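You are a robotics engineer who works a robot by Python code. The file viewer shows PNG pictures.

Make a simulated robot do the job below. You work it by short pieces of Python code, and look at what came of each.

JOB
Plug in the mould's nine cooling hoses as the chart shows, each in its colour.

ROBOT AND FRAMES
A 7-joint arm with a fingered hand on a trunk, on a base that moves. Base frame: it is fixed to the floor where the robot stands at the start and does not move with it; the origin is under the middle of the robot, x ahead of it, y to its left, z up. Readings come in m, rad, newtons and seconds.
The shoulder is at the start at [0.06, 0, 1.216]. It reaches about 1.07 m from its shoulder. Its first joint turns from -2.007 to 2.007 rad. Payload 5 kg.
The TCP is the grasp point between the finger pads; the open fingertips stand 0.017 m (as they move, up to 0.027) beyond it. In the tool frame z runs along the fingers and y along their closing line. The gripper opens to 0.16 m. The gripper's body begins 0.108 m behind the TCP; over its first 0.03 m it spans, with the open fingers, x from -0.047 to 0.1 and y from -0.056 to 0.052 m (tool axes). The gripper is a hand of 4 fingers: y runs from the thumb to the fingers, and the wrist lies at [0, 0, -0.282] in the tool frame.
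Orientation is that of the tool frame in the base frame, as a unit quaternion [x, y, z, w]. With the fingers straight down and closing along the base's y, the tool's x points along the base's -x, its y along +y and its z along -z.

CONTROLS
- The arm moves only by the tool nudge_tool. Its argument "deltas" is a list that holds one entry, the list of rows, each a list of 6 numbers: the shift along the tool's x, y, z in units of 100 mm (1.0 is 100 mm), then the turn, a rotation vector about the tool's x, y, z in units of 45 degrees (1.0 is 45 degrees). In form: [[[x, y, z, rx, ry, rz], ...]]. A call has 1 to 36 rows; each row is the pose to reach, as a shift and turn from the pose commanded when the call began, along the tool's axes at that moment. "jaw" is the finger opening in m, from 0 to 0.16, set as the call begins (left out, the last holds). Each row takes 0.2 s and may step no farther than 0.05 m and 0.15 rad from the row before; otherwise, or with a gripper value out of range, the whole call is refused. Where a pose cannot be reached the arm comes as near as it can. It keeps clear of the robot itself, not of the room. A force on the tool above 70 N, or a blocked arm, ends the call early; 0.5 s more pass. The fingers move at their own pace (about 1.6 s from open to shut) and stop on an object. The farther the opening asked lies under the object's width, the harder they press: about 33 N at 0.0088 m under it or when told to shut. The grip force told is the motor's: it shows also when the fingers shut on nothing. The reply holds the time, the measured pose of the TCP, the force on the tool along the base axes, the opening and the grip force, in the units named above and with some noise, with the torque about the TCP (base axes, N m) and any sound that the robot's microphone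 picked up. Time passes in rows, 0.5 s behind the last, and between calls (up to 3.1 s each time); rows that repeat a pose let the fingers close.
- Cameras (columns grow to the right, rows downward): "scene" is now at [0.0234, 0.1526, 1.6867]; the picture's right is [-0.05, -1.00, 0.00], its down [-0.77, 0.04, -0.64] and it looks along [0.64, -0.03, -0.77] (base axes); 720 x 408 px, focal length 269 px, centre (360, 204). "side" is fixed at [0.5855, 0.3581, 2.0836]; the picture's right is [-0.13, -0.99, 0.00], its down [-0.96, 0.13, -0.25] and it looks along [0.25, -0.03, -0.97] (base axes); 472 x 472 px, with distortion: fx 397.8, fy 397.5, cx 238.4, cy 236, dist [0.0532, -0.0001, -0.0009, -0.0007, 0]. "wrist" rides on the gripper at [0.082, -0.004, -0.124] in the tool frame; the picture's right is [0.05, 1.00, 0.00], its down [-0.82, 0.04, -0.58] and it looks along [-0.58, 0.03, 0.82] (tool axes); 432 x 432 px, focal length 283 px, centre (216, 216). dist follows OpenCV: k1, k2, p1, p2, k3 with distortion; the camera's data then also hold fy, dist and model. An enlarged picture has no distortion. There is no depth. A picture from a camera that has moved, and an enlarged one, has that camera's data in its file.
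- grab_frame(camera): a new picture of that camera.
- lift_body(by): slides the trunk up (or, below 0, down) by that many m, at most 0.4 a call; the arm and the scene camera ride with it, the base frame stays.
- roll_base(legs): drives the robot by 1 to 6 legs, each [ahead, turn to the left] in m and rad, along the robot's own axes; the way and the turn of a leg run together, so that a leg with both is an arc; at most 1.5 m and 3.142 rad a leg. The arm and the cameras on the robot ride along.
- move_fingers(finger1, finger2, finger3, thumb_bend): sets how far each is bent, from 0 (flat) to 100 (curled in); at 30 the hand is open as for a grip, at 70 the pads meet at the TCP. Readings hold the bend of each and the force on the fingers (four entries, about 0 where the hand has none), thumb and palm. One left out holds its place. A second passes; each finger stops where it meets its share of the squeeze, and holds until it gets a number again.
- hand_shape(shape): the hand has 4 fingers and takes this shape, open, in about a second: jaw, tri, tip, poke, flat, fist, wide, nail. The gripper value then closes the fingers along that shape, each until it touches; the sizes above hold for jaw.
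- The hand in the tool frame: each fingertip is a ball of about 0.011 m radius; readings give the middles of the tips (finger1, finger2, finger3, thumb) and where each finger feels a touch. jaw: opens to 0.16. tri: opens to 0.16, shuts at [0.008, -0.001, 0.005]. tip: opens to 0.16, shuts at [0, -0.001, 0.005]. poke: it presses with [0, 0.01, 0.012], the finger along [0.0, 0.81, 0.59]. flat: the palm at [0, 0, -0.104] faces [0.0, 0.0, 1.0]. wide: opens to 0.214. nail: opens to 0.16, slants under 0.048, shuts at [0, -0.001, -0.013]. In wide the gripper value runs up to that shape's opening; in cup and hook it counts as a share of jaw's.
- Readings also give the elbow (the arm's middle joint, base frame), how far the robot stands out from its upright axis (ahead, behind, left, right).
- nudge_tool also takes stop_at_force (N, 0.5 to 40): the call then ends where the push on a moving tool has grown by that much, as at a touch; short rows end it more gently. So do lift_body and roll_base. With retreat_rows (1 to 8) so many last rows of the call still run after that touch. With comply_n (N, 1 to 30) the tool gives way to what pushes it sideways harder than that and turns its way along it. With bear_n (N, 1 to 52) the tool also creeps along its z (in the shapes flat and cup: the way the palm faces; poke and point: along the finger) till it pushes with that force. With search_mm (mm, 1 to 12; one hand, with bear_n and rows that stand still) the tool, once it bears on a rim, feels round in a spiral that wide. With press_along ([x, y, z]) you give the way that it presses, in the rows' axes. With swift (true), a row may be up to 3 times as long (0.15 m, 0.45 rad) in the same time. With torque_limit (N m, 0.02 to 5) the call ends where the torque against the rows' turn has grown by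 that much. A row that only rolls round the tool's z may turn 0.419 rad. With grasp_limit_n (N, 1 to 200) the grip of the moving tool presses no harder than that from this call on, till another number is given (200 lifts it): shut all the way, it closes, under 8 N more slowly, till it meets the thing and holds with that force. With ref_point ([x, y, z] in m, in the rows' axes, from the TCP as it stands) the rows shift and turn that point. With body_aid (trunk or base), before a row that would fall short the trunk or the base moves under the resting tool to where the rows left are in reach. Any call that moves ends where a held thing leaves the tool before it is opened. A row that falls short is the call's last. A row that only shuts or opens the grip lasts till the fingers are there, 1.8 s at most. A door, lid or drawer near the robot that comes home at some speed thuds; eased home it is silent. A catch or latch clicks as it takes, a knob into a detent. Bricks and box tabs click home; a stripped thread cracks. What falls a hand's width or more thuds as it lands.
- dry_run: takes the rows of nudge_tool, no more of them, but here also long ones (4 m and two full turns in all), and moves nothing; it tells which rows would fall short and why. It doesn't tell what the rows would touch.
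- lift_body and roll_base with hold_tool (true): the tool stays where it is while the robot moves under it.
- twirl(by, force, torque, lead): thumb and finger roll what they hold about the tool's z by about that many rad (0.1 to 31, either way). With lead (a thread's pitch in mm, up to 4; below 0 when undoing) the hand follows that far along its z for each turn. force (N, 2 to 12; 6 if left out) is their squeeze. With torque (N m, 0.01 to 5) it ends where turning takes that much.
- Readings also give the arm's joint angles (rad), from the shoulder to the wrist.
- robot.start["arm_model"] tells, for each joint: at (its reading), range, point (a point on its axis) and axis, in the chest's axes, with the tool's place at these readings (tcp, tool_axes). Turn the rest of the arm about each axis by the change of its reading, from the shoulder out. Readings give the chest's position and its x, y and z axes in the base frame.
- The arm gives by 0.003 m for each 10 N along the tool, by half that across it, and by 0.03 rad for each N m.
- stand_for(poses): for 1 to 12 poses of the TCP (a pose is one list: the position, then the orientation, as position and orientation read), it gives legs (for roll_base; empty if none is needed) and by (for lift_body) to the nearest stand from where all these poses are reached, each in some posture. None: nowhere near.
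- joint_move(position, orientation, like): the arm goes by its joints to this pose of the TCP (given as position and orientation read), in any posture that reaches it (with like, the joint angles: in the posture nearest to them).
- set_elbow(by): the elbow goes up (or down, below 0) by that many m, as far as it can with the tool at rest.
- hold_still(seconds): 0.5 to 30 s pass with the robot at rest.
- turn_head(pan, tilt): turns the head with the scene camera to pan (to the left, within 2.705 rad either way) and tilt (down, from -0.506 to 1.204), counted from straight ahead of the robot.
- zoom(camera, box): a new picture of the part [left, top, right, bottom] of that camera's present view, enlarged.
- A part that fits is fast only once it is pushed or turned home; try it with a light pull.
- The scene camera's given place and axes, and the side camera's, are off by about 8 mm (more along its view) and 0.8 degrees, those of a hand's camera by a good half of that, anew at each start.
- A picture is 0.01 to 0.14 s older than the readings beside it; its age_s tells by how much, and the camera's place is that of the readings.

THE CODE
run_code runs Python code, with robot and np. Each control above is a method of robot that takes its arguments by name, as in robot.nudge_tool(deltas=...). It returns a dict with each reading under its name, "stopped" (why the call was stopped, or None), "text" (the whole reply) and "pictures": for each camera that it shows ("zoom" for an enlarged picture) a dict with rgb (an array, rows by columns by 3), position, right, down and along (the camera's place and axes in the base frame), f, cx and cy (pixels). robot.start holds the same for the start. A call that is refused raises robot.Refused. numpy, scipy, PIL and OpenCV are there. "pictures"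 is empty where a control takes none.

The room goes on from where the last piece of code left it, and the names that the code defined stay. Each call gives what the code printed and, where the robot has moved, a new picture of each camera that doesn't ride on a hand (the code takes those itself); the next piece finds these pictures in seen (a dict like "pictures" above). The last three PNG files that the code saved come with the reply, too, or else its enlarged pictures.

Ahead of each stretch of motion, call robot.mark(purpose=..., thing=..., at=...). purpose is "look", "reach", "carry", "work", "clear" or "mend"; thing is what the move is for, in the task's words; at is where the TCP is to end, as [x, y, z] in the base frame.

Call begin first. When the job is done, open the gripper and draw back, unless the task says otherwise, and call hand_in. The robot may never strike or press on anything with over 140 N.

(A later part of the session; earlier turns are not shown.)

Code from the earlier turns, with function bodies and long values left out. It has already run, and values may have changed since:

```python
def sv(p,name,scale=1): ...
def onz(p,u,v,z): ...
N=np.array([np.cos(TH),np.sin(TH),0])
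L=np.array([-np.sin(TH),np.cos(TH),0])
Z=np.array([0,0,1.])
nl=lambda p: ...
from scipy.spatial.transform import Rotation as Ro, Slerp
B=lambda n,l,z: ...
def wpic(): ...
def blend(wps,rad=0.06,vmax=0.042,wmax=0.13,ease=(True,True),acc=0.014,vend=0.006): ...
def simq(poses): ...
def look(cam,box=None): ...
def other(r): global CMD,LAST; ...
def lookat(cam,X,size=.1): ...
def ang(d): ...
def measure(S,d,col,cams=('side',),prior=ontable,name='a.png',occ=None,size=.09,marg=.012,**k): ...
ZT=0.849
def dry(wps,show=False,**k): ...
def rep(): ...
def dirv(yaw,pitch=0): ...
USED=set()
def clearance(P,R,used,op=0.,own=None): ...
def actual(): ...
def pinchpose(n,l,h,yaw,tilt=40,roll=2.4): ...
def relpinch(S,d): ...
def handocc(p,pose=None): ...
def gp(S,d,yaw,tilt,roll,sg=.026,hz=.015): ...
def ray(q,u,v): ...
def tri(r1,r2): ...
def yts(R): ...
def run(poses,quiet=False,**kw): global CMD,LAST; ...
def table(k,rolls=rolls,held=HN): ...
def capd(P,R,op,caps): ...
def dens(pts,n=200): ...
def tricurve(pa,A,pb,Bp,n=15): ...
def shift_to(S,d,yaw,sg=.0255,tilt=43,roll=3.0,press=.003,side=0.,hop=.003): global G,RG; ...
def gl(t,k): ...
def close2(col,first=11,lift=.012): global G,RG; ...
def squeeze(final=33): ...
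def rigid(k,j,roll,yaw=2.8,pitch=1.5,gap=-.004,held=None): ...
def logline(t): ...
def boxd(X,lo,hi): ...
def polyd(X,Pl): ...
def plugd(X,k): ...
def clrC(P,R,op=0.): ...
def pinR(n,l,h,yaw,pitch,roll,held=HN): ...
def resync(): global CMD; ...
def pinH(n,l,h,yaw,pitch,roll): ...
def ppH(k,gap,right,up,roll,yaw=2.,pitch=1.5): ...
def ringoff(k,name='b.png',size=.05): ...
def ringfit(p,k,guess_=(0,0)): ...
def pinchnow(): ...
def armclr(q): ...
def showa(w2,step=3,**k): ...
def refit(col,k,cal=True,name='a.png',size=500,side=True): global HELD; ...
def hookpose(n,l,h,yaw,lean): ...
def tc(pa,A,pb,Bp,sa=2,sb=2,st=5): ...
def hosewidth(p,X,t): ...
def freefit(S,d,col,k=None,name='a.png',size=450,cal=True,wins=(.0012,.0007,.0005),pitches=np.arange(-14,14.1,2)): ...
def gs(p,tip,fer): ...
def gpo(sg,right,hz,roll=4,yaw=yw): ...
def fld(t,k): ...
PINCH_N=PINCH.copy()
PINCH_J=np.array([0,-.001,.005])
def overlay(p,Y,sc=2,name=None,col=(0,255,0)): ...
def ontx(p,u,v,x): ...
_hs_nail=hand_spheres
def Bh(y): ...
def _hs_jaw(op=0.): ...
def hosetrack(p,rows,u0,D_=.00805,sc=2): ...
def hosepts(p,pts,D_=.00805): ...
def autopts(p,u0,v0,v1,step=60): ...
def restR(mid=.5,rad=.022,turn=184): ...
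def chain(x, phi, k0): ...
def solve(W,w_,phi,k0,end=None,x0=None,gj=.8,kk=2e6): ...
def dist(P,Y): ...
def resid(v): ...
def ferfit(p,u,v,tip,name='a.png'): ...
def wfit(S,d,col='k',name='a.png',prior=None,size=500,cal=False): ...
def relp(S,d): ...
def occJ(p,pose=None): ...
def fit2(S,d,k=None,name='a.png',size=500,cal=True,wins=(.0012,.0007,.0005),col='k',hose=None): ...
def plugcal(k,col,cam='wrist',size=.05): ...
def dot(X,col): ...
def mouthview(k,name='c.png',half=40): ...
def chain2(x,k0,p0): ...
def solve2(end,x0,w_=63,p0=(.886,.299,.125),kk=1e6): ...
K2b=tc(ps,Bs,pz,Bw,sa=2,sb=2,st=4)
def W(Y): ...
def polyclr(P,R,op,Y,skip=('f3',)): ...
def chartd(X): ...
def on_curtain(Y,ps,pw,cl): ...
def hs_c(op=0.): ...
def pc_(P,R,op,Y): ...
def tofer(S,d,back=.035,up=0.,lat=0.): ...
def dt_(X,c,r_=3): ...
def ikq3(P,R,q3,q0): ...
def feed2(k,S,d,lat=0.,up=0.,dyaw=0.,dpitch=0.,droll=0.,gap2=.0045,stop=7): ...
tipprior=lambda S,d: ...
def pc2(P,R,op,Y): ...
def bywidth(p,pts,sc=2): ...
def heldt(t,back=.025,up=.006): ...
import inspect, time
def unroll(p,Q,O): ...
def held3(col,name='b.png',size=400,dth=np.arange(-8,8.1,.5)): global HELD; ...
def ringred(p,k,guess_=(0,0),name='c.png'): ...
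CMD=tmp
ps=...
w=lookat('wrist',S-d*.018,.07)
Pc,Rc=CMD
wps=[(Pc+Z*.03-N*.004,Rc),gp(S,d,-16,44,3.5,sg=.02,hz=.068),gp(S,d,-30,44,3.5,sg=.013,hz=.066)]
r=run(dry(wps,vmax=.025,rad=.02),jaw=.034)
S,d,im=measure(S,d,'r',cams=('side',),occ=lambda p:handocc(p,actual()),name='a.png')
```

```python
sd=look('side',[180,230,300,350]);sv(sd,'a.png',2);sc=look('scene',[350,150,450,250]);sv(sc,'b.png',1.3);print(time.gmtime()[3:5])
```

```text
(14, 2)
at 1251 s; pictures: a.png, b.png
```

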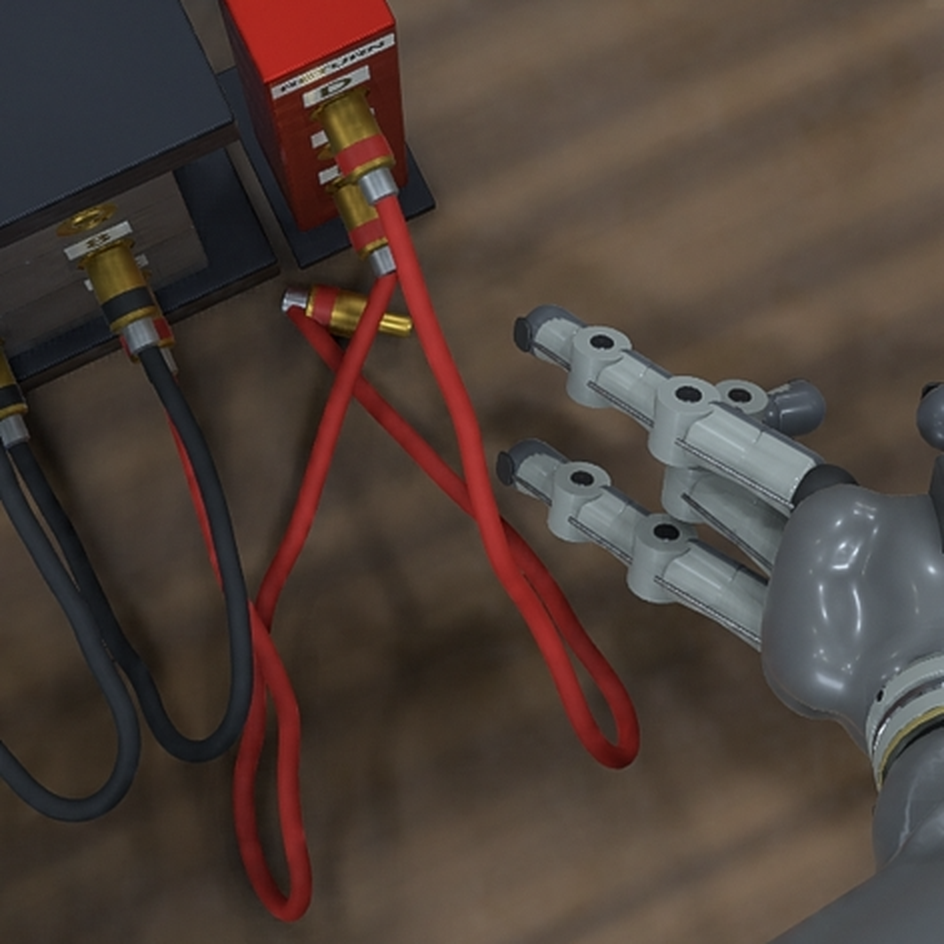

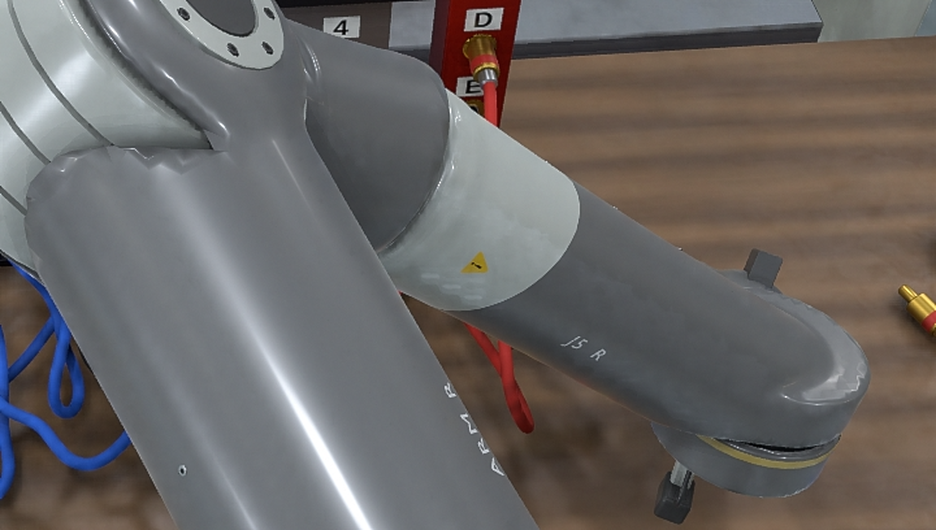

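```python
X,e=tri(ray(sc,527/1.3,430/1.3),ray(sd,622/2,766/2));print(nl(X)-[0,0,ZT],e)
S,d=gs(sd,(412/2,327/2),(283/2,300/2));print(nl(S),ang(d))
for (u,v) in [(300,318),(352,380),(410,440),(470,500),(535,570),(590,650),(628,725)]:
    print((u,v),[ (nl(onz(sd,u/2,v/2,ZT+h))-[0,0,ZT]).round(3).tolist() for h in (.01,.05,.1)])
for (u,v) in [(388,205),(425,330),(468,440),(497,545),(545,640),(590,740)]:
    print('first',(u,v),[ (nl(onz(sd,u/2,v/2,ZT+h))-[0,0,ZT]).round(3).tolist() for h in (.1,.14,.185)])
```

```text
[0.6813 0.0873 0.082 ] 0.0034802557013570907
[0.8782 0.0956 0.8579] (-127.5, 0.0)
(300, 318) [[0.892, 0.123, 0.01], [0.885, 0.124, 0.05], [0.876, 0.125, 0.1]]
(352, 380) [[0.861, 0.115, 0.01], [0.855, 0.116, 0.05], [0.847, 0.118, 0.1]]
(410, 440) [[0.83, 0.104, 0.01], [0.824, 0.106, 0.05], [0.818, 0.108, 0.1]]
(470, 500) [[0.798, 0.093, 0.01], [0.794, 0.095, 0.05], [0.789, 0.098, 0.1]]
(535, 570) [[0.763, 0.082, 0.01], [0.76, 0.085, 0.05], [0.757, 0.088, 0.1]]
(590, 650) [[0.727, 0.077, 0.01], [0.725, 0.079, 0.05], [0.723, 0.082, 0.1]]
(628, 725) [[0.695, 0.076, 0.01], [0.694, 0.079, 0.05], [0.693, 0.082, 0.1]]
first (388, 205) [[0.9, 0.078, 0.1], [0.892, 0.081, 0.14], [0.883, 0.084, 0.185]]
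first (425, 330) [[0.852, 0.086, 0.1], [0.846, 0.088, 0.14], [0.839, 0.091, 0.185]]
first (468, 440) [[0.809, 0.089, 0.1], [0.804, 0.092, 0.14], [0.799, 0.094, 0.185]]
first (497, 545) [[0.77, 0.096, 0.1], [0.767, 0.098, 0.14], [0.763, 0.101, 0.185]]
first (545, 640) [[0.733, 0.095, 0.1], [0.731, 0.097, 0.14], [0.728, 0.1, 0.185]]
first (590, 740) [[0.695, 0.096, 0.1], [0.694, 0.098, 0.14], [0.693, 0.101, 0.185]]
at 1251 s; pictures: none, as the robot has not moved
```

```python
print(robot.start['arm_model']['joints'][6] if 'joints' in robot.start['arm_model'] else str(robot.start['arm_model'])[-900:])
def dens(Y,st=.005):
    Y=np.array(Y,float);s=np.r_[0,np.cumsum(np.linalg.norm(np.diff(Y,axis=0),axis=1))];u=np.arange(0,s[-1],st);return np.c_[[np.interp(u,s,Y[:,i]) for i in range(3)]].T
leg2=dens([(.895,.125,.009),(.83,.105,.03),(.795,.095,.04),(.76,.085,.05),(.725,.079,.06),(.683,.087,.082)])
leg1=dens([(.885,.084,.185),(.84,.09,.175),(.80,.093,.16),(.73,.097,.125),(.683,.087,.082)])
lF=dens([(.886,.084,.065),(.81,.17,.035),(.78,.18,.04),(.68,.23,.03),(.78,.185,.05),(.886,.179,.065)])
def hs_j3(op=0.):
    nm,H=_hs_jaw(op);k=(nm=='f2');H2=H[k];keep=~np.isin(nm,['f1','f3'])
    return np.r_[nm[keep],['f1']*k.sum(),['f3']*k.sum()],np.vstack([H[keep],H2+[.03,0,0,0],H2-[.03,0,0,0]])
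hand_spheres=hs_j3;PINCH=PINCH_J
def allc(P,R,op,Ys):
    c=clearance(P,R,USED,op)[0];return (round(c[0]*1e3),str(c[1])),[pc2(P,R,op,Y) for Y in Ys]
for roll in (15,25,35):
  for tilt in (-12,0):
    P,R=pinchpose(.805,.098,.038,16,tilt,roll);print(roll,tilt,allc(P,R,.012,[leg2,leg1,lF,K2b]))
```

```text
{'at': [-0.01798, -0.00367, 0.73513, 1.7476, -0.50388, 1.67395, -1.32418], 'range': [[-1.95477, 1.95477], [-0.31416, 2.70526], [-2.56563, 2.56563], [0.03491, 2.56563], [-2.86234, 2.86234], [-2.86234, 2.86234], [-3.00197, 3.00197]], 'point': [[0.06, -0.0002, -0.0999], [0.06, -0.0002, 0.0001], [0.0595, -0.0002, 0.1161], [0.0874, 0.0268, 0.3871], [0.1827, 0.1162, 0.4042], [0.3749, 0.2962, 0.358], [0.3749, 0.2962, 0.288]], 'axis': [[0.0, 0.0001, -1.0], [-0.018, 0.9998, 0.0001], [-0.0038, -0.0002, 1.0], [-0.684, 0.7295, -0.0024], [0.7188, 0.6734, -0.1731], [-0.2112, 0.8397, -0.5002], [-0.0001, -0.0001, -1.0]], 'slides': [False, False, False, False, False, False, False], 'tcp': [0.3748, 0.2962, 0.0762], 'tool_axes': [[-1.0, 0.0002, 0.0001], [0.0002, 1.0, -0.0001], [-0.0001, -0.0001, -1.0]]}
15 -12 ((-8, 'palm-D'), [(8, 'th'), (-35, 'palm'), (-4, 'f3'), (23, 'f3')])
15 0 ((17, 'palm-D'), [(8, 'th'), (-27, 'palm'), (-1, 'f3'), (26, 'f3')])
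25 -12 ((-8, 'palm-D'), [(7, 'f1'), (-17, 'palm'), (-2, 'f3'), (31, 'f3')])
25 0 ((15, 'th-bench'), [(8, 'f1'), (-7, 'palm'), (0, 'f3'), (36, 'f3')])
35 -12 ((7, 'palm-D'), [(6, 'f1'), (6, 'palm'), (0, 'f3'), (41, 'f3')])
35 0 ((11, 'th-bench'), [(7, 'f1'), (5, 'f1'), (2, 'f3'), (47, 'f3')])
at 1251 s; pictures: none, as the robot has not moved
```

```python
PH,RH=pinchpose(.797,.096,.04,16,-5,35)
robot.mark(purpose='mend',thing='second red hose, behind its free plug',at=PH.tolist())
r=other(robot.hand_shape(shape='jaw'))
wps=[pinchpose(.775,-.02,.09,-5,18,22),(PH-RH[:,2]*.065-L*.01,RH),(PH-RH[:,2]*.028,RH)]
ps=dry(wps)
print([allc(*p,.03,[leg2,leg1]) for p in ps[::2]])
r=run(ps,jaw=.036,grasp_limit_n=20);rep()
w=wpic();overlay(w,np.r_[leg2[::3],leg1[::3]],name='a.png')
sd=look('side',[180,230,300,350]);sv(sd,'b.png',1.5)
```

```text
[((28, 'f1-bench'), [(45, 'f1'), (56, 'f1')]), ((43, 'f1-bench'), [(50, 'f1'), (54, 'f1')]), ((52, 'th-bench'), [(52, 'f1'), (53, 'f1')]), ((58, 'th-bench'), [(53, 'f1'), (50, 'f1')]), ((58, 'th-bench'), [(50, 'f1'), (35, 'f1')]), ((50, 'f3-D'), [(51, 'f1'), (16, 'f3')]), ((26, 'f3-D'), [(49, 'f1'), (-4, 'f3')]), ((24, 'th-bench'), [(29, 'f1'), (-10, 'f1')])]
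t 1255.4 nl [0.8033 0.0759 0.9163] err [-1.8999 -2.0646  0.8855] F [-0.5 -1.1 -0.6] T [ 0.   -0.05  0.03] gap 0.0362 grip 0.2 q [-0.02  1.19 -0.62  1.19 -1.52 -1.95  1.11]  
 pinch z 0.9123 ff [0.1, 0.0, 0.0, 0.0, 0.0, 0.0] touch None tips [[30.1, 28.1, 6.5], [0.5, 28.9, 7.1], [-29.7, 28.1, 6.5], [0.3, -30.6, 3.5]]
at 1256 s; pictures: scene, side, a.png, b.png
```

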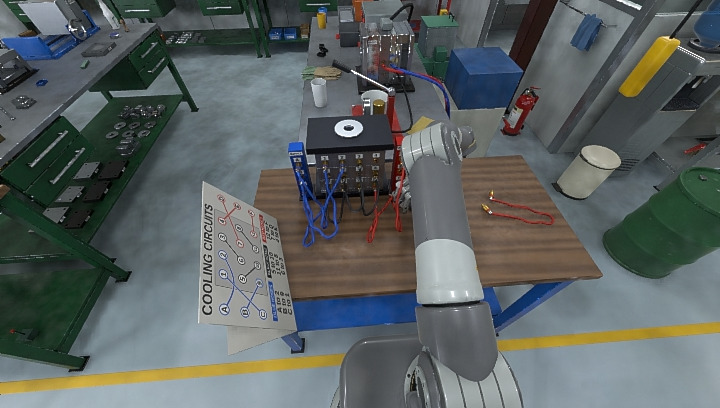

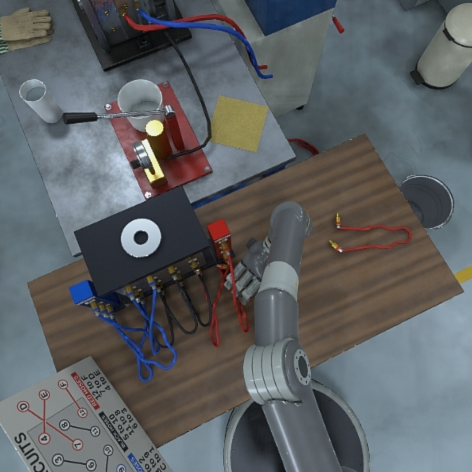

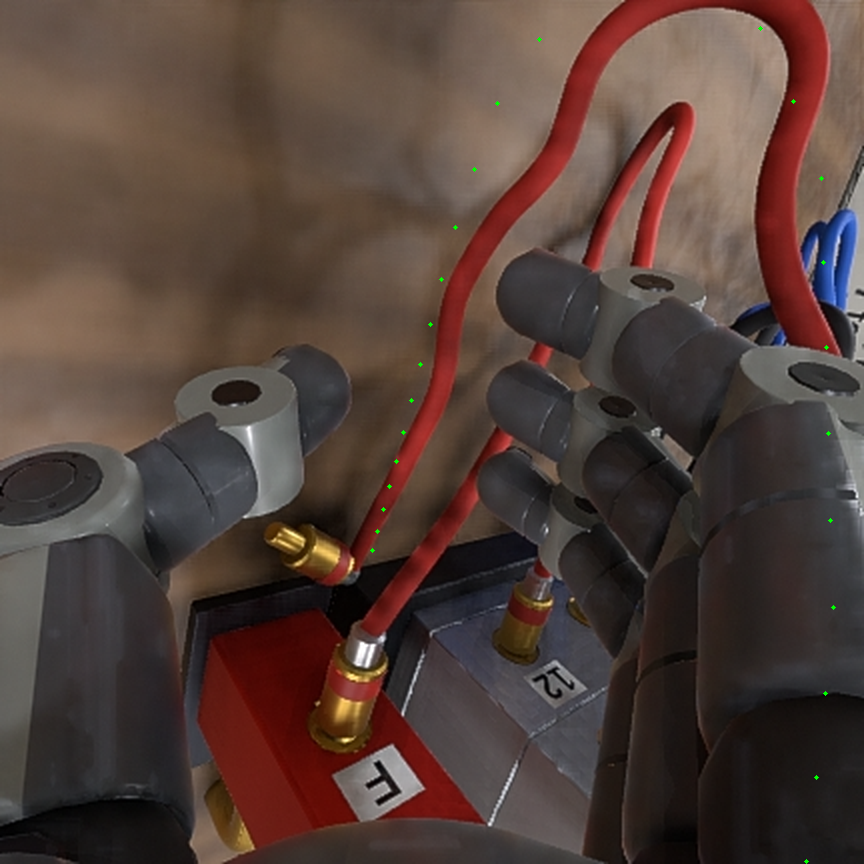

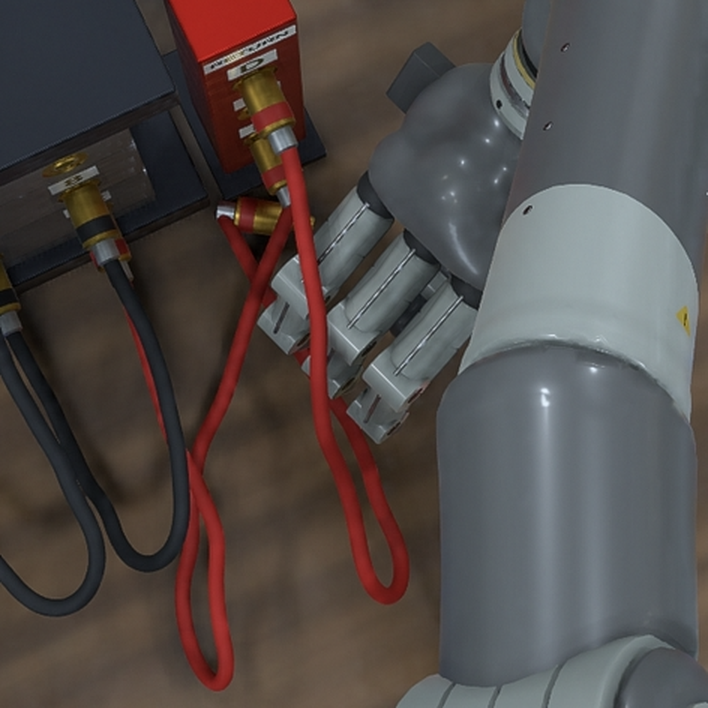

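```python
pts=[(560,140),(525,190),(485,235),(458,285),(446,340),(436,395),(412,450),(390,497),(365,550)]
Hh=hosepts(w,pts)
A_=[(225,222),(250,268),(275,305),(303,355),(335,405),(362,450),(385,520),(402,570)]
Y_=tc(w,pts,sd,A_,sa=2,sb=1.5,st=3);P,R=actual()
print(((W(Y_)-P)@R*1e3)[::3].round(1))
```

```text
(560, 140) 6.8 -0.3 [59.  33.3 48.6]
(525, 190) 6.6 -0.1 [44.8 26.4 53. ]
(485, 235) 6.4 -0.6 [30.2 16.4 56.8]
(458, 285) 6.3 -0.35 [14.1  9.1 55.3]
(446, 340) 6.3 -0.35 [-2.5  6.1 48.3]
(436, 395) 6.0 -0.1 [-23.8   3.9  47.7]
(412, 450) 5.5 0.45 [-51.3  -3.9  51.2]
(390, 497) 5.1 0.95 [-76.9 -12.2  52.1]
(365, 550) 3.7 0.75 [-157.7  -28.3   97. ]
Traceback (most recent call last):
  File "code713", line 4, in <module>
    Y_=tc(w,pts,sd,A_,sa=2,sb=1.5,st=3);P,R=actual()
  File "code484", line 2, in tc
    Xs,es=tricurve(pa,np.array(A)/sa-.25,pb,np.array(Bp)/sb-.25);Y=np.array([nl(x) for x in Xs])-[0,0,ZT];print(np.c_[Y,es*1e3][::st].round(4));return Y
          ~~~~~~~~^^^^^^^^^^^^^^^^^^^^^^^^^^^^^^^^^^^^^^^^^^^^^^
  File "code354", line 5, in tricurve
    A=dens(A,60);Bp=dens(Bp,300);ra=[ray(pa,*x) for x in A];rb=[ray(pb,*x) for x in Bp]
  File "code711", line 3, in dens
    Y=np.array(Y,float);s=np.r_[0,np.cumsum(np.linalg.norm(np.diff(Y,axis=0),axis=1))];u=np.arange(0,s[-1],st);return np.c_[[np.interp(u,s,Y[:,i]) for i in range(3)]].T
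                                                                                                                                           ~^^^^^
IndexError: index 2 is out of bounds for axis 1 with size 2
at 1256 s; pictures: none, as the robot has not moved
```

```python
dens3=dens
def dens(A,n):
    A=np.array(A,float);s=np.r_[0,np.cumsum(np.linalg.norm(np.diff(A,axis=0),axis=1))];u=np.linspace(0,s[-1],n);return np.array([np.interp(u,s,A[:,i]) for i in range(A.shape[1])]).T
Y_=tc(w,pts,sd,A_,sa=2,sb=1.5,st=4);P,R=actual()
print(((W(Y_)-P)@R*1e3)[::4].round(1))
```

```text
[[ 0.7568  0.103   0.0694 53.8927]
 [ 0.7599  0.1046  0.0631 48.1392]
 [ 0.7634  0.1061  0.0565 41.8172]
 [ 0.7672  0.1073  0.0488 35.3556]
 [ 0.7714  0.1083  0.0411 28.1199]
 [ 0.7762  0.1091  0.036  19.3998]
 [ 0.7813  0.1094  0.0328  9.9704]
 [ 0.7862  0.1092  0.0336  0.0466]
 [ 0.791   0.1083  0.036  10.1701]
 [ 0.7954  0.1068  0.0401 20.2104]
 [ 0.7996  0.1045  0.0433 30.2585]
 [ 0.8034  0.1016  0.0469 40.2016]
 [ 0.8067  0.0982  0.0514 49.8363]
 [ 0.8091  0.0944  0.0569 59.0246]
 [ 0.8109  0.0904  0.0632 67.6517]]
[[ 35.   30.6  25.1]
 [ 31.2  27.2  30.2]
 [ 26.9  23.5  35.3]
 [ 22.5  18.8  41. ]
 [ 17.7  13.9  46.5]
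 [ 12.5  10.2  49.8]
 [  7.5   7.4  51.2]
 [  2.9   6.7  49.2]
 [ -1.2   6.6  45.6]
 [ -4.5   7.   40.5]
 [ -7.6   6.4  35.6]
 [-10.    5.6  30.2]
 [-11.7   5.1  23.9]
 [-12.4   5.2  16.8]
 [-12.3   5.7   9.2]]
at 1256 s; pictures: none, as the robot has not moved
```

```python
Y_=tc(w,pts,sd,A_[::-1],sa=2,sb=1.5,st=4)
print(((W(Y_)-P)@R*1e3)[::4].round(1))
```

```text
[[0.7274 0.1115 0.0535 0.0605]
 [0.7345 0.1105 0.0509 0.1442]
 [0.7422 0.1094 0.0481 0.1504]
 [0.7495 0.1083 0.0438 0.0242]
 [0.7575 0.1072 0.0397 0.0956]
 [0.7664 0.1074 0.0365 0.2211]
 [0.7762 0.1082 0.0337 0.1931]
 [0.7862 0.1092 0.0336 0.0466]
 [0.7968 0.1105 0.0334 0.1182]
 [0.808  0.112  0.0334 0.0044]
 [0.8202 0.1132 0.031  0.1521]
 [0.8328 0.1139 0.0282 0.2063]
 [0.8468 0.1147 0.0246 0.0244]
 [0.8625 0.1168 0.0194 0.1422]
 [0.8792 0.1183 0.0145 0.2336]]
[[ 59.   33.4  49.7]
 [ 52.4  29.5  49.5]
 [ 45.4  25.3  49. ]
 [ 38.5  20.3  49.9]
 [ 31.1  15.1  50.5]
 [ 22.4  11.4  50.9]
 [ 12.7   8.2  51.1]
 [  2.9   6.7  49.2]
 [ -7.5   5.3  47.5]
 [-18.6   4.   45.5]
 [-30.6   0.9  45. ]
 [-43.   -3.1  44.4]
 [-56.7  -7.7  44.2]
 [-72.5 -12.7  45.5]
 [-89.1 -18.2  46. ]]
at 1256 s; pictures: none, as the robot has not moved
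```

```python
Rc=CMD[1];P1=CMD[0]+Rc@np.array([0,.008,.0445]);R1=Rc@Ro.from_rotvec([0,0,np.radians(7)]).as_matrix()
r=run(dry([(P1,R1)],vmax=.02),jaw=.028);rep()
w=wpic();sv(w,'a.png',2)
```

```text
t 1256.6 nl [0.7919 0.109  0.8875] err [-0.23   -0.344   1.9127] F [-0.3 -1.   1. ] T [ 0.05 -0.02 -0.01] gap 0.0279 grip 0.2 q [-0.1   1.21 -0.65  1.27 -1.49 -1.88  1.16]  
 pinch z 0.8826 ff [0.1, 0.0, 0.0, 0.0, 0.0, 0.0] touch None tips [[29.7, 24.5, 6.3], [0.3, 24.9, 6.9], [-29.9, 25.6, 7.0], [-0.6, -25.8, 4.4]]
at 1257 s; pictures: scene, side, a.png
```

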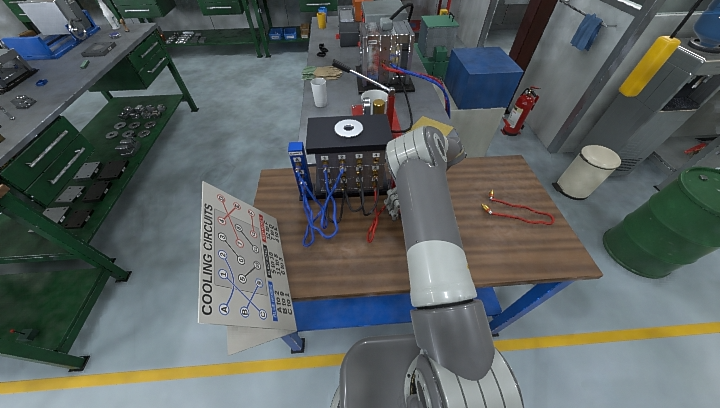

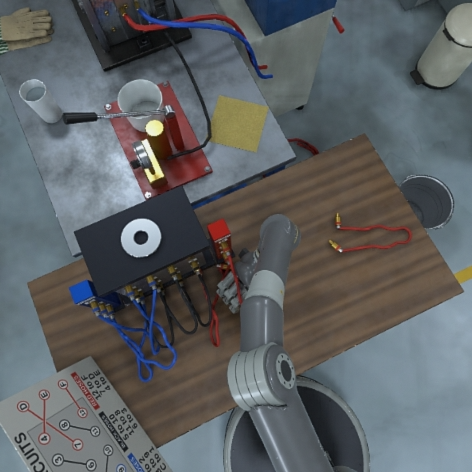

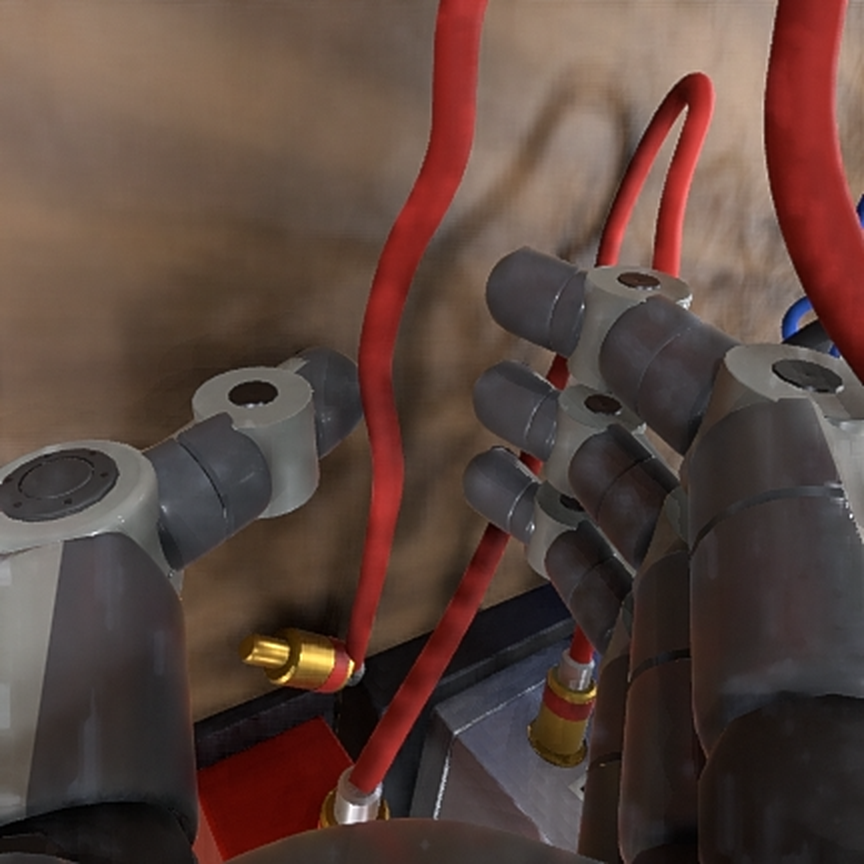

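```python
pts=[(452,130),(430,195),(400,255),(383,310),(378,350),(386,460),(383,510),(376,570)]
Hh=hosepts(w,pts)
```

```text
(452, 130) 10.0 0.1 [67.   0.9 -4.2]
(430, 195) 9.8 -0.1 [55.2 -2.7 -3.7]
(400, 255) 9.6 -0.1 [43.  -8.5 -4.4]
(383, 310) 9.2 0.0 [ 30.1 -12.1  -3.6]
(378, 350) 8.9 0.55 [ 19.9 -13.3  -3.6]
(386, 460) 8.1 -0.25 [-10.3 -11.   -7. ]
(383, 510) 7.4 -0.1 [-29.9 -11.9  -5.3]
(376, 570) 6.4 0.9 [-60.6 -14.4  -0.7]
at 1257 s; pictures: none, as the robot has not moved
```

```python
Rc=CMD[1];P1=CMD[0]+Rc@np.array([0,-.007,-.0095])
r=run(dry([(P1,Rc)],vmax=.02));rep()
w=wpic();sv(w,'a.png',2)
def hosecols(w,vs,u0,u1):
    I=w['rgb'].astype(float);red=(I[...,0]-1.6*np.maximum(I[...,1],I[...,2]))>12;out=[]
    for v in vs:
        xs=np.nonzero(red[v//2,u0//2:u1//2])[0]
        if len(xs): out.append((float((xs.mean()+u0//2)*2),v))
    return out
Hh=hosepts(w,hosecols(w,[200,250,300,340,380,420,460,510],350,470))
```

```text
t 1257.5 nl [0.792  0.0992 0.8889] err [-3.2319  0.7922  0.1309] F [0.9 0.4 0.4] T [ 0.02 -0.01  0.  ] gap 0.0279 grip 0.1 q [-0.08  1.22 -0.64  1.25 -1.5  -1.89  1.17]  
 pinch z 0.8845 ff [0.1, 0.1, 0.0, 0.0, 0.0, 0.0] touch None tips [[29.7, 24.5, 6.3], [0.3, 24.9, 6.9], [-29.9, 25.6, 7.0], [-0.6, -25.8, 4.4]]
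(407.0, 200) 9.8 -0.1 [53.1 -7.4 -4.5]
(388.0, 250) 9.5 -0.05 [ 42.5 -11.2  -3.5]
(377.0, 300) 9.1 -0.15 [ 30.6 -13.8  -2.1]
(373.0, 340) 8.8 -0.2 [ 20.4 -14.8  -1.8]
(377.0, 380) 8.3 -0.15 [  7.9 -14.1   0.9]
(389.0, 420) 8.1 0.35 [ -2.8 -10.8  -1.3]
(396.0, 460) 7.8 0.2 [-14.8  -8.7  -2.9]
(393.0, 510) 6.9 0.05 [-38.9  -9.6   3. ]
at 1258 s; pictures: scene, side, a.png
```

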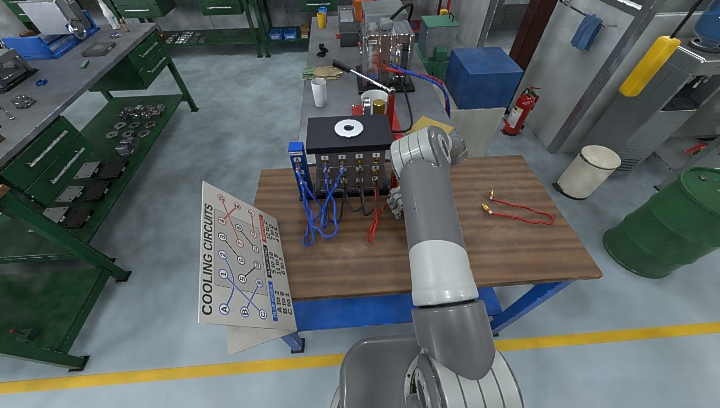

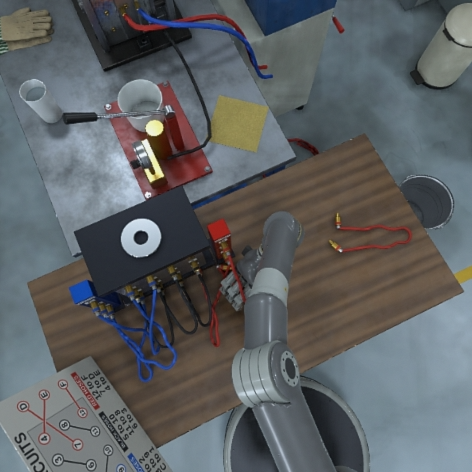

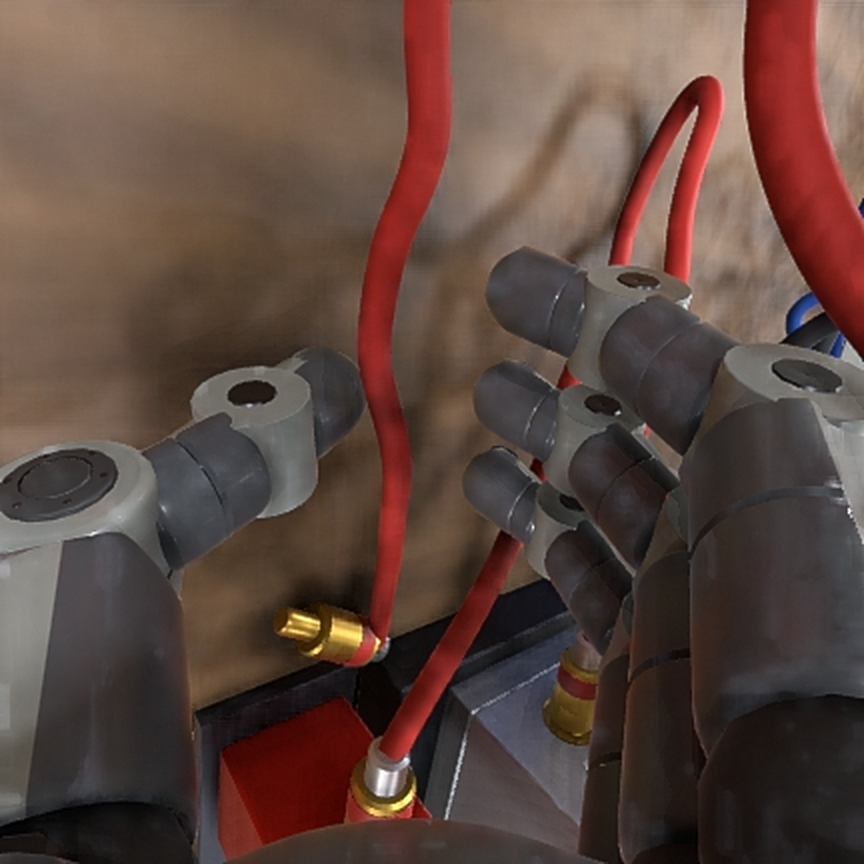

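```python
P1=CMD[0]+CMD[1]@np.array([0,0,-.002])
r=run([(P1,CMD[1])]*5,jaw=0.0,grasp_limit_n=14);rep()
w=wpic();sv(w,'a.png',2)
```

```text
t 1259.3 nl [0.7924 0.097  0.8899] err [-3.4066 -0.2795 -0.4324] F [ 0.4 -1.1 -0.2] T [ 0.03 -0.02  0.  ] gap 0.0 grip 5.5 q [-0.08  1.21 -0.64  1.25 -1.5  -1.9   1.17]  
 pinch z 0.8850 ff [0.0, 0.0, 0.0, 0.0, 0.1, 0.0] touch None tips [[30.4, 6.5, 7.0], [0.2, 7.8, 7.7], [-29.0, 6.2, 7.0], [-0.2, -12.6, 5.6]]
at 1259 s; pictures: scene, side, a.png
```

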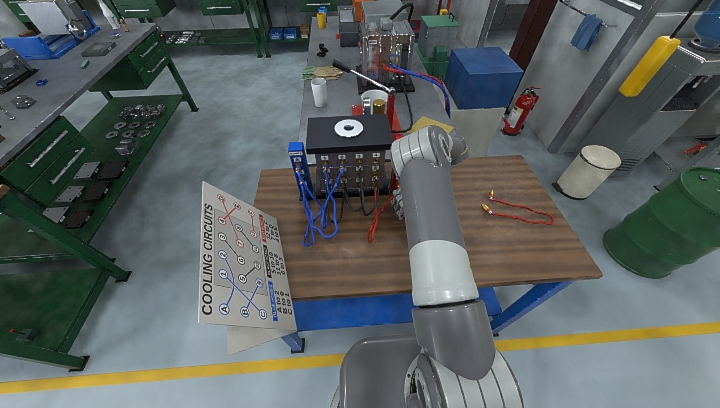

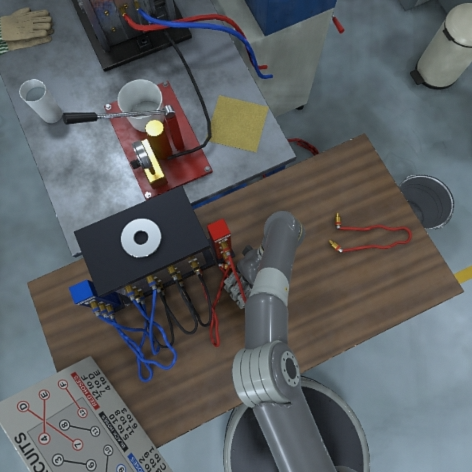

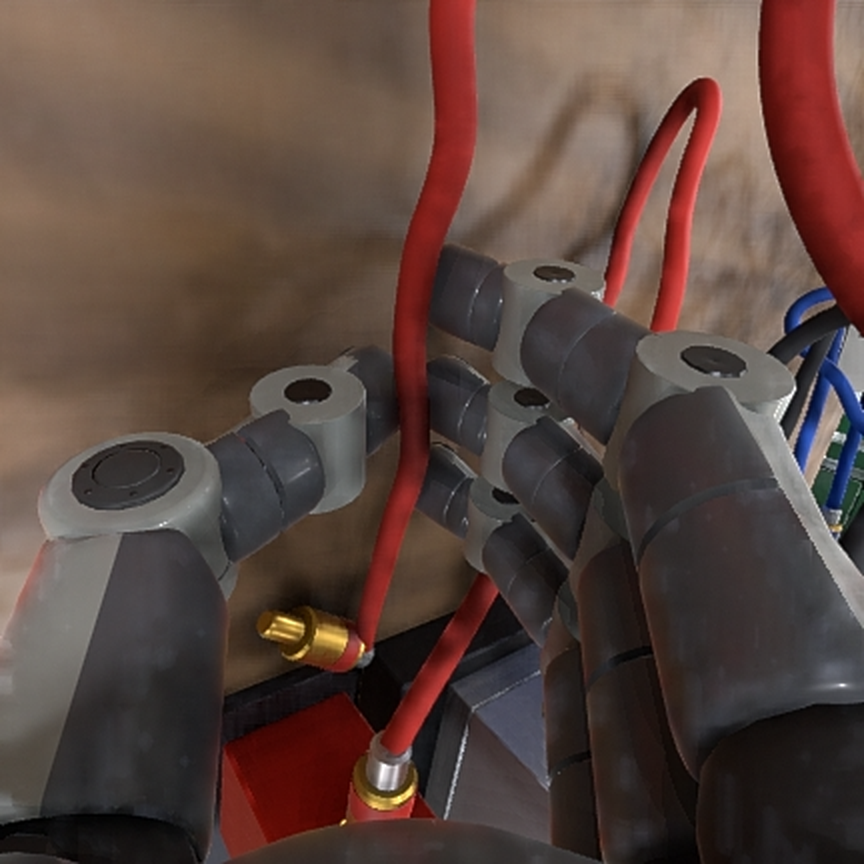

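```python
r=other(robot.move_fingers(finger2=78,thumb_bend=78));rep();print(r['bend'])
w=wpic();sv(w,'b.png',1.5)
print(yts(CMD[1]) if 'yts' in globals() else '')
```

```text
pinch z 0.8849 ff [0.0, 0.0, 0.0, 0.1, 0.0, 0.0] touch None tips [[30.0, 4.9, 5.7], [0.7, 9.2, 5.3], [-30.4, 1.8, 5.6], [0.1, -5.7, -0.4]]
[72.0, 71.0, 73.0, 72.0]
(np.float64(7.6), np.float64(-10.2), np.float64(34.1))
at 1261 s; pictures: scene, side, b.png
```

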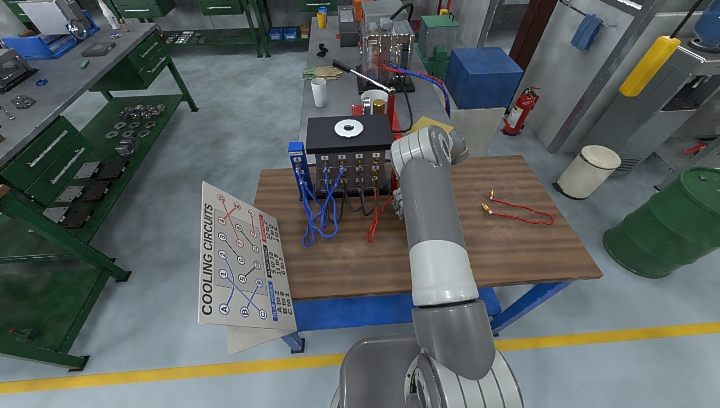

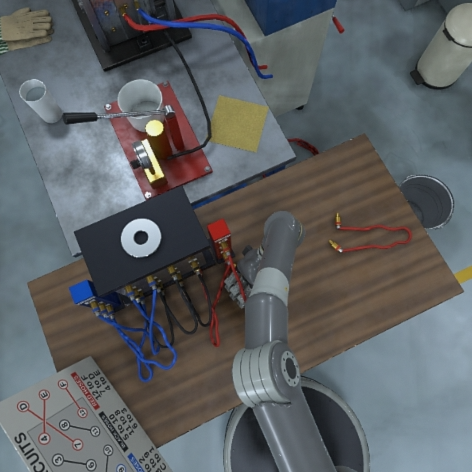

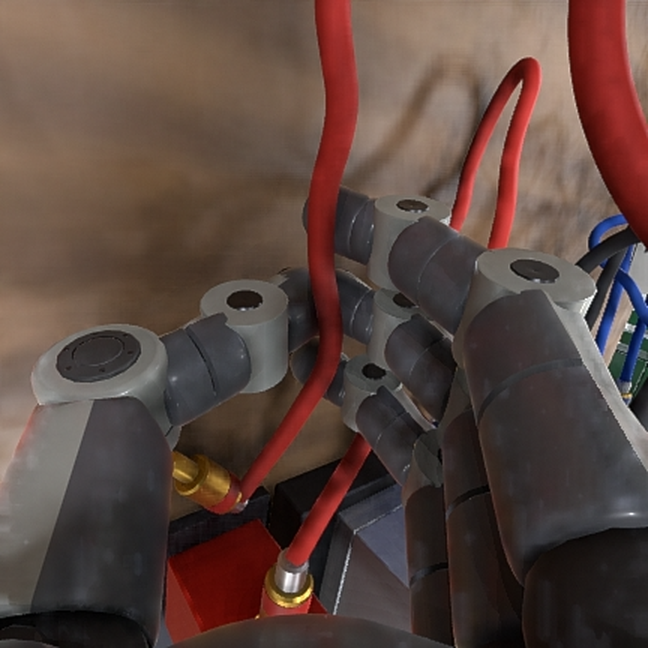

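```python
wps=[pinchpose(.78,.065,.042,-22,-6,27),pinchpose(.745,.005,.065,-62,0,10)]
showa(wps,step=2)
ps=dry(wps,vmax=.022)
r=run(ps,stop_at_force=12) if False else run(ps);rep()
w=wpic();sv(w,'b.png',1.5);sd=look('side',[195,230,335,370]);sv(sd,'a.png',1.5)
```

```text
[0.794 0.097 0.037] [-0.08  1.2  -0.65  1.28 -1.49 -1.87  1.18  0.  ] (0.411, array([0.6 , 0.14, 1.33])) (420, 'f1')
[0.789 0.085 0.039] [-0.12  1.14 -0.71  1.44 -1.45 -1.74  1.16  0.  ] (0.411, array([0.59, 0.15, 1.35])) (424, 'f1')
[0.782 0.07  0.042] [-0.18  1.07 -0.77  1.63 -1.39 -1.58  1.15  0.  ] (0.41, array([0.58, 0.17, 1.38])) (431, 'f1')
[0.772 0.052 0.047] [-0.26  1.02 -0.85  1.78 -1.36 -1.44  1.21  0.  ] (0.407, array([0.57, 0.19, 1.4 ])) (441, 'f1')
[0.761 0.033 0.054] [-0.35  0.99 -0.93  1.89 -1.37 -1.3   1.34  0.  ] (0.401, array([0.55, 0.22, 1.41])) (455, 'f1')
[0.75  0.014 0.062] [-0.45  0.97 -1.01  1.97 -1.4  -1.18  1.5   0.  ] (0.392, array([0.54, 0.25, 1.42])) (467, 'cam')
[0.745 0.005 0.065] [-0.5   0.98 -1.05  1.99 -1.43 -1.13  1.6   0.  ] (0.385, array([0.54, 0.26, 1.42])) (465, 'cam')
[0.745 0.005 0.065] [-0.5   0.98 -1.05  1.99 -1.43 -1.13  1.6   0.  ] (0.385, array([0.54, 0.26, 1.42])) (465, 'cam')
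13 every row is in reach
t 1263.4 nl [0.7427 0.0031 0.921 ] err [-2.1219 -1.7768  1.9041] F [ 0.   0.  -0.1] T [ 0.01 -0.03  0.01] gap 0.0177 grip 0.0 q [-0.49  0.98 -1.05  2.   -1.42 -1.14  1.6 ]  
 pinch z 0.9156 ff [0.0, 0.1, 0.0, 0.0, 0.0, 0.0] touch None tips [[29.5, 3.5, 4.9], [0.7, 9.2, 5.3], [-30.4, 1.8, 5.6], [0.1, -5.7, -0.4]]
at 1263 s; pictures: scene, side, b.png, a.png
```

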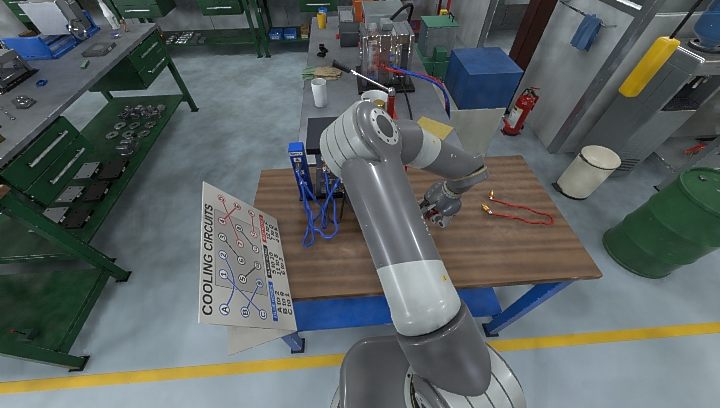

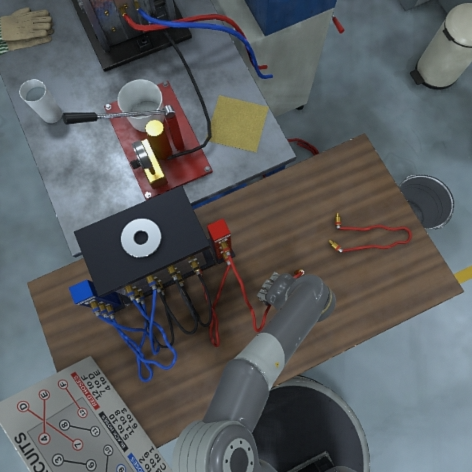

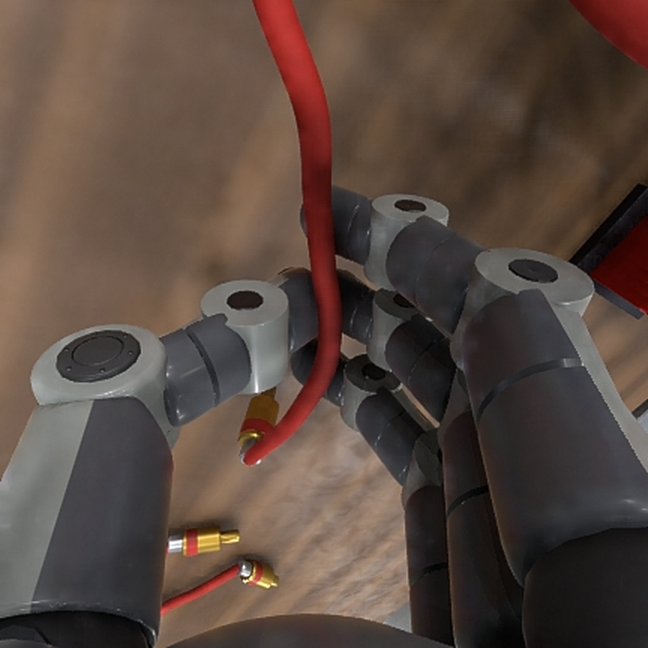

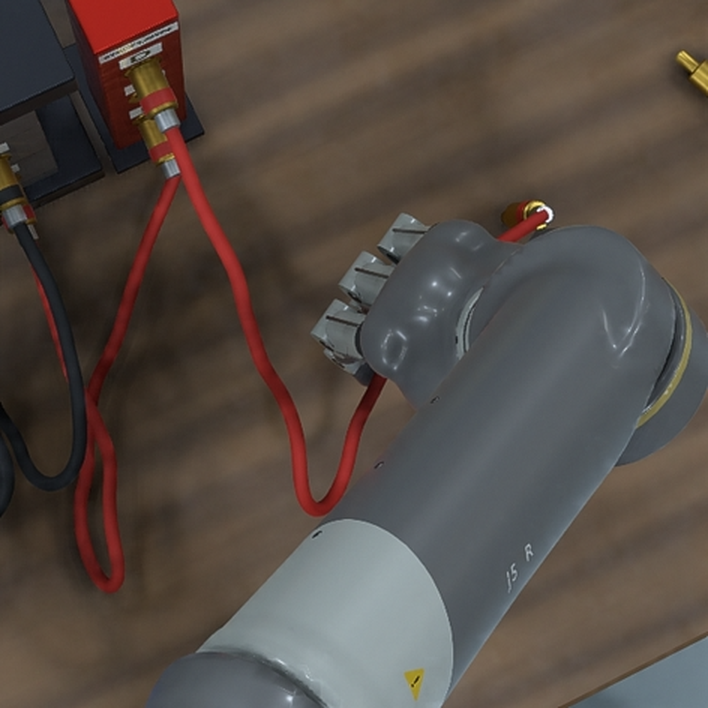

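```python
X,e=tri(ray(w,250/1.5,458/1.5),ray(sd,543/1.5,214/1.5));print('ferrule',nl(X)-[0,0,ZT],e);P,R=actual();print(R.T@(X-P))
hs_save,P_save=hand_spheres,PINCH
hand_spheres=_hs_nail;PINCH=PINCH_N
leg1=dens3([(.885,.084,.185),(.84,.085,.175),(.78,.088,.15),(.72,.09,.11),(.68,.08,.07)])
for az in (-105,-115,-125):
  for rr in (.21,.235,.26):
    for tl in (44,):
      dd=dirv(az,0);Sx=B(.886,.084,.858)+dd*(rr+.037);G_,R_=gp(Sx,dd,az,tl,3.5,hz=.0162)
      Q=simq(blend([tuple(CMD),(G_+Z*.08,R_),(G_,R_)]))
      print(az,rr,allc(G_,R_,.014,[leg1]),[(round(a*1e3),b) for a,b in clearance(G_,R_,USED,.014) if 'bench' not in b][:1],Q[-1].round(2))
hand_spheres,PINCH=hs_save,P_save
```

```text
ferrule [ 0.7698 -0.103   0.0454] 0.003176876553842249
[-0.1078 -0.0313  0.019 ]
-105 0.21 ((-3, 'wrist-D'), [(-9, 'wrist')]) [(-3, 'wrist-D')] [-0.61  1.9  -1.57  1.38 -1.57 -1.25  3.    0.05]
-105 0.235 ((-1, 'f1-bench'), [(12, 'wrist')]) [(17, 'wrist-D')] [-0.57  1.9  -1.56  1.39 -1.57 -1.22  3.    0.03]
-105 0.26 ((-1, 'f1-bench'), [(34, 'wrist')]) [(40, 'wrist-D')] [-0.54  1.88 -1.54  1.4  -1.59 -1.17  3.    0.02]
-115 0.21 ((-3, 'wrist-D'), [(-12, 'wrist')]) [(-3, 'wrist-D')] [-0.63  1.9  -1.56  1.41 -1.57 -1.39  3.    0.1 ]
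-115 0.235 ((-1, 'f1-bench'), [(6, 'wrist')]) [(17, 'wrist-D')] [-0.61  1.9  -1.56  1.44 -1.57 -1.35  3.    0.09]
-115 0.26 ((-1, 'f1-bench'), [(27, 'wrist')]) [(40, 'wrist-D')] [-0.58  1.9  -1.55  1.46 -1.57 -1.31  3.    0.07]
-125 0.21 ((-3, 'wrist-D'), [(-16, 'wrist')]) [(-3, 'wrist-D')] [-0.65  1.89 -1.54  1.43 -1.57 -1.52  3.    0.16]
-125 0.235 ((-1, 'f1-bench'), [(0, 'wrist')]) [(17, 'wrist-D')] [-0.64  1.89 -1.54  1.47 -1.57 -1.48  3.    0.14]
-125 0.26 ((-1, 'f1-bench'), [(20, 'wrist')]) [(40, 'wrist-D')] [-0.63  1.9  -1.53  1.52 -1.57 -1.43  3.    0.12]
at 1263 s; pictures: none, as the robot has not moved
```

```python
wps=[pinchpose(.748,-.005,.095,-61,3,8),pinchpose(.765,-.044,.095,-58,3,6)]
r=run(dry(wps,vmax=.016,rad=.02));rep()
w=wpic();sv(w,'b.png',1.5);sd=look('side',[215,220,355,360]);sv(sd,'a.png',1.5)
```

```text
t 1265.1 nl [ 0.7632 -0.0437  0.951 ] err [-1.8542  0.0148  1.911 ] F [-0.4  0.1 -0.6] T [-0.02  0.01  0.05] gap 0.0171 grip 0.0 q [-0.45  1.   -1.11  1.87 -1.54 -1.18  1.65]  
 pinch z 0.9441 ff [0.1, 0.1, 0.0, 0.1, 0.0, 0.1] touch None tips [[29.5, 3.5, 4.9], [0.7, 9.2, 5.3], [-30.4, 1.8, 5.6], [0.1, -5.7, -0.4]]
at 1266 s; pictures: scene, side, b.png, a.png
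```

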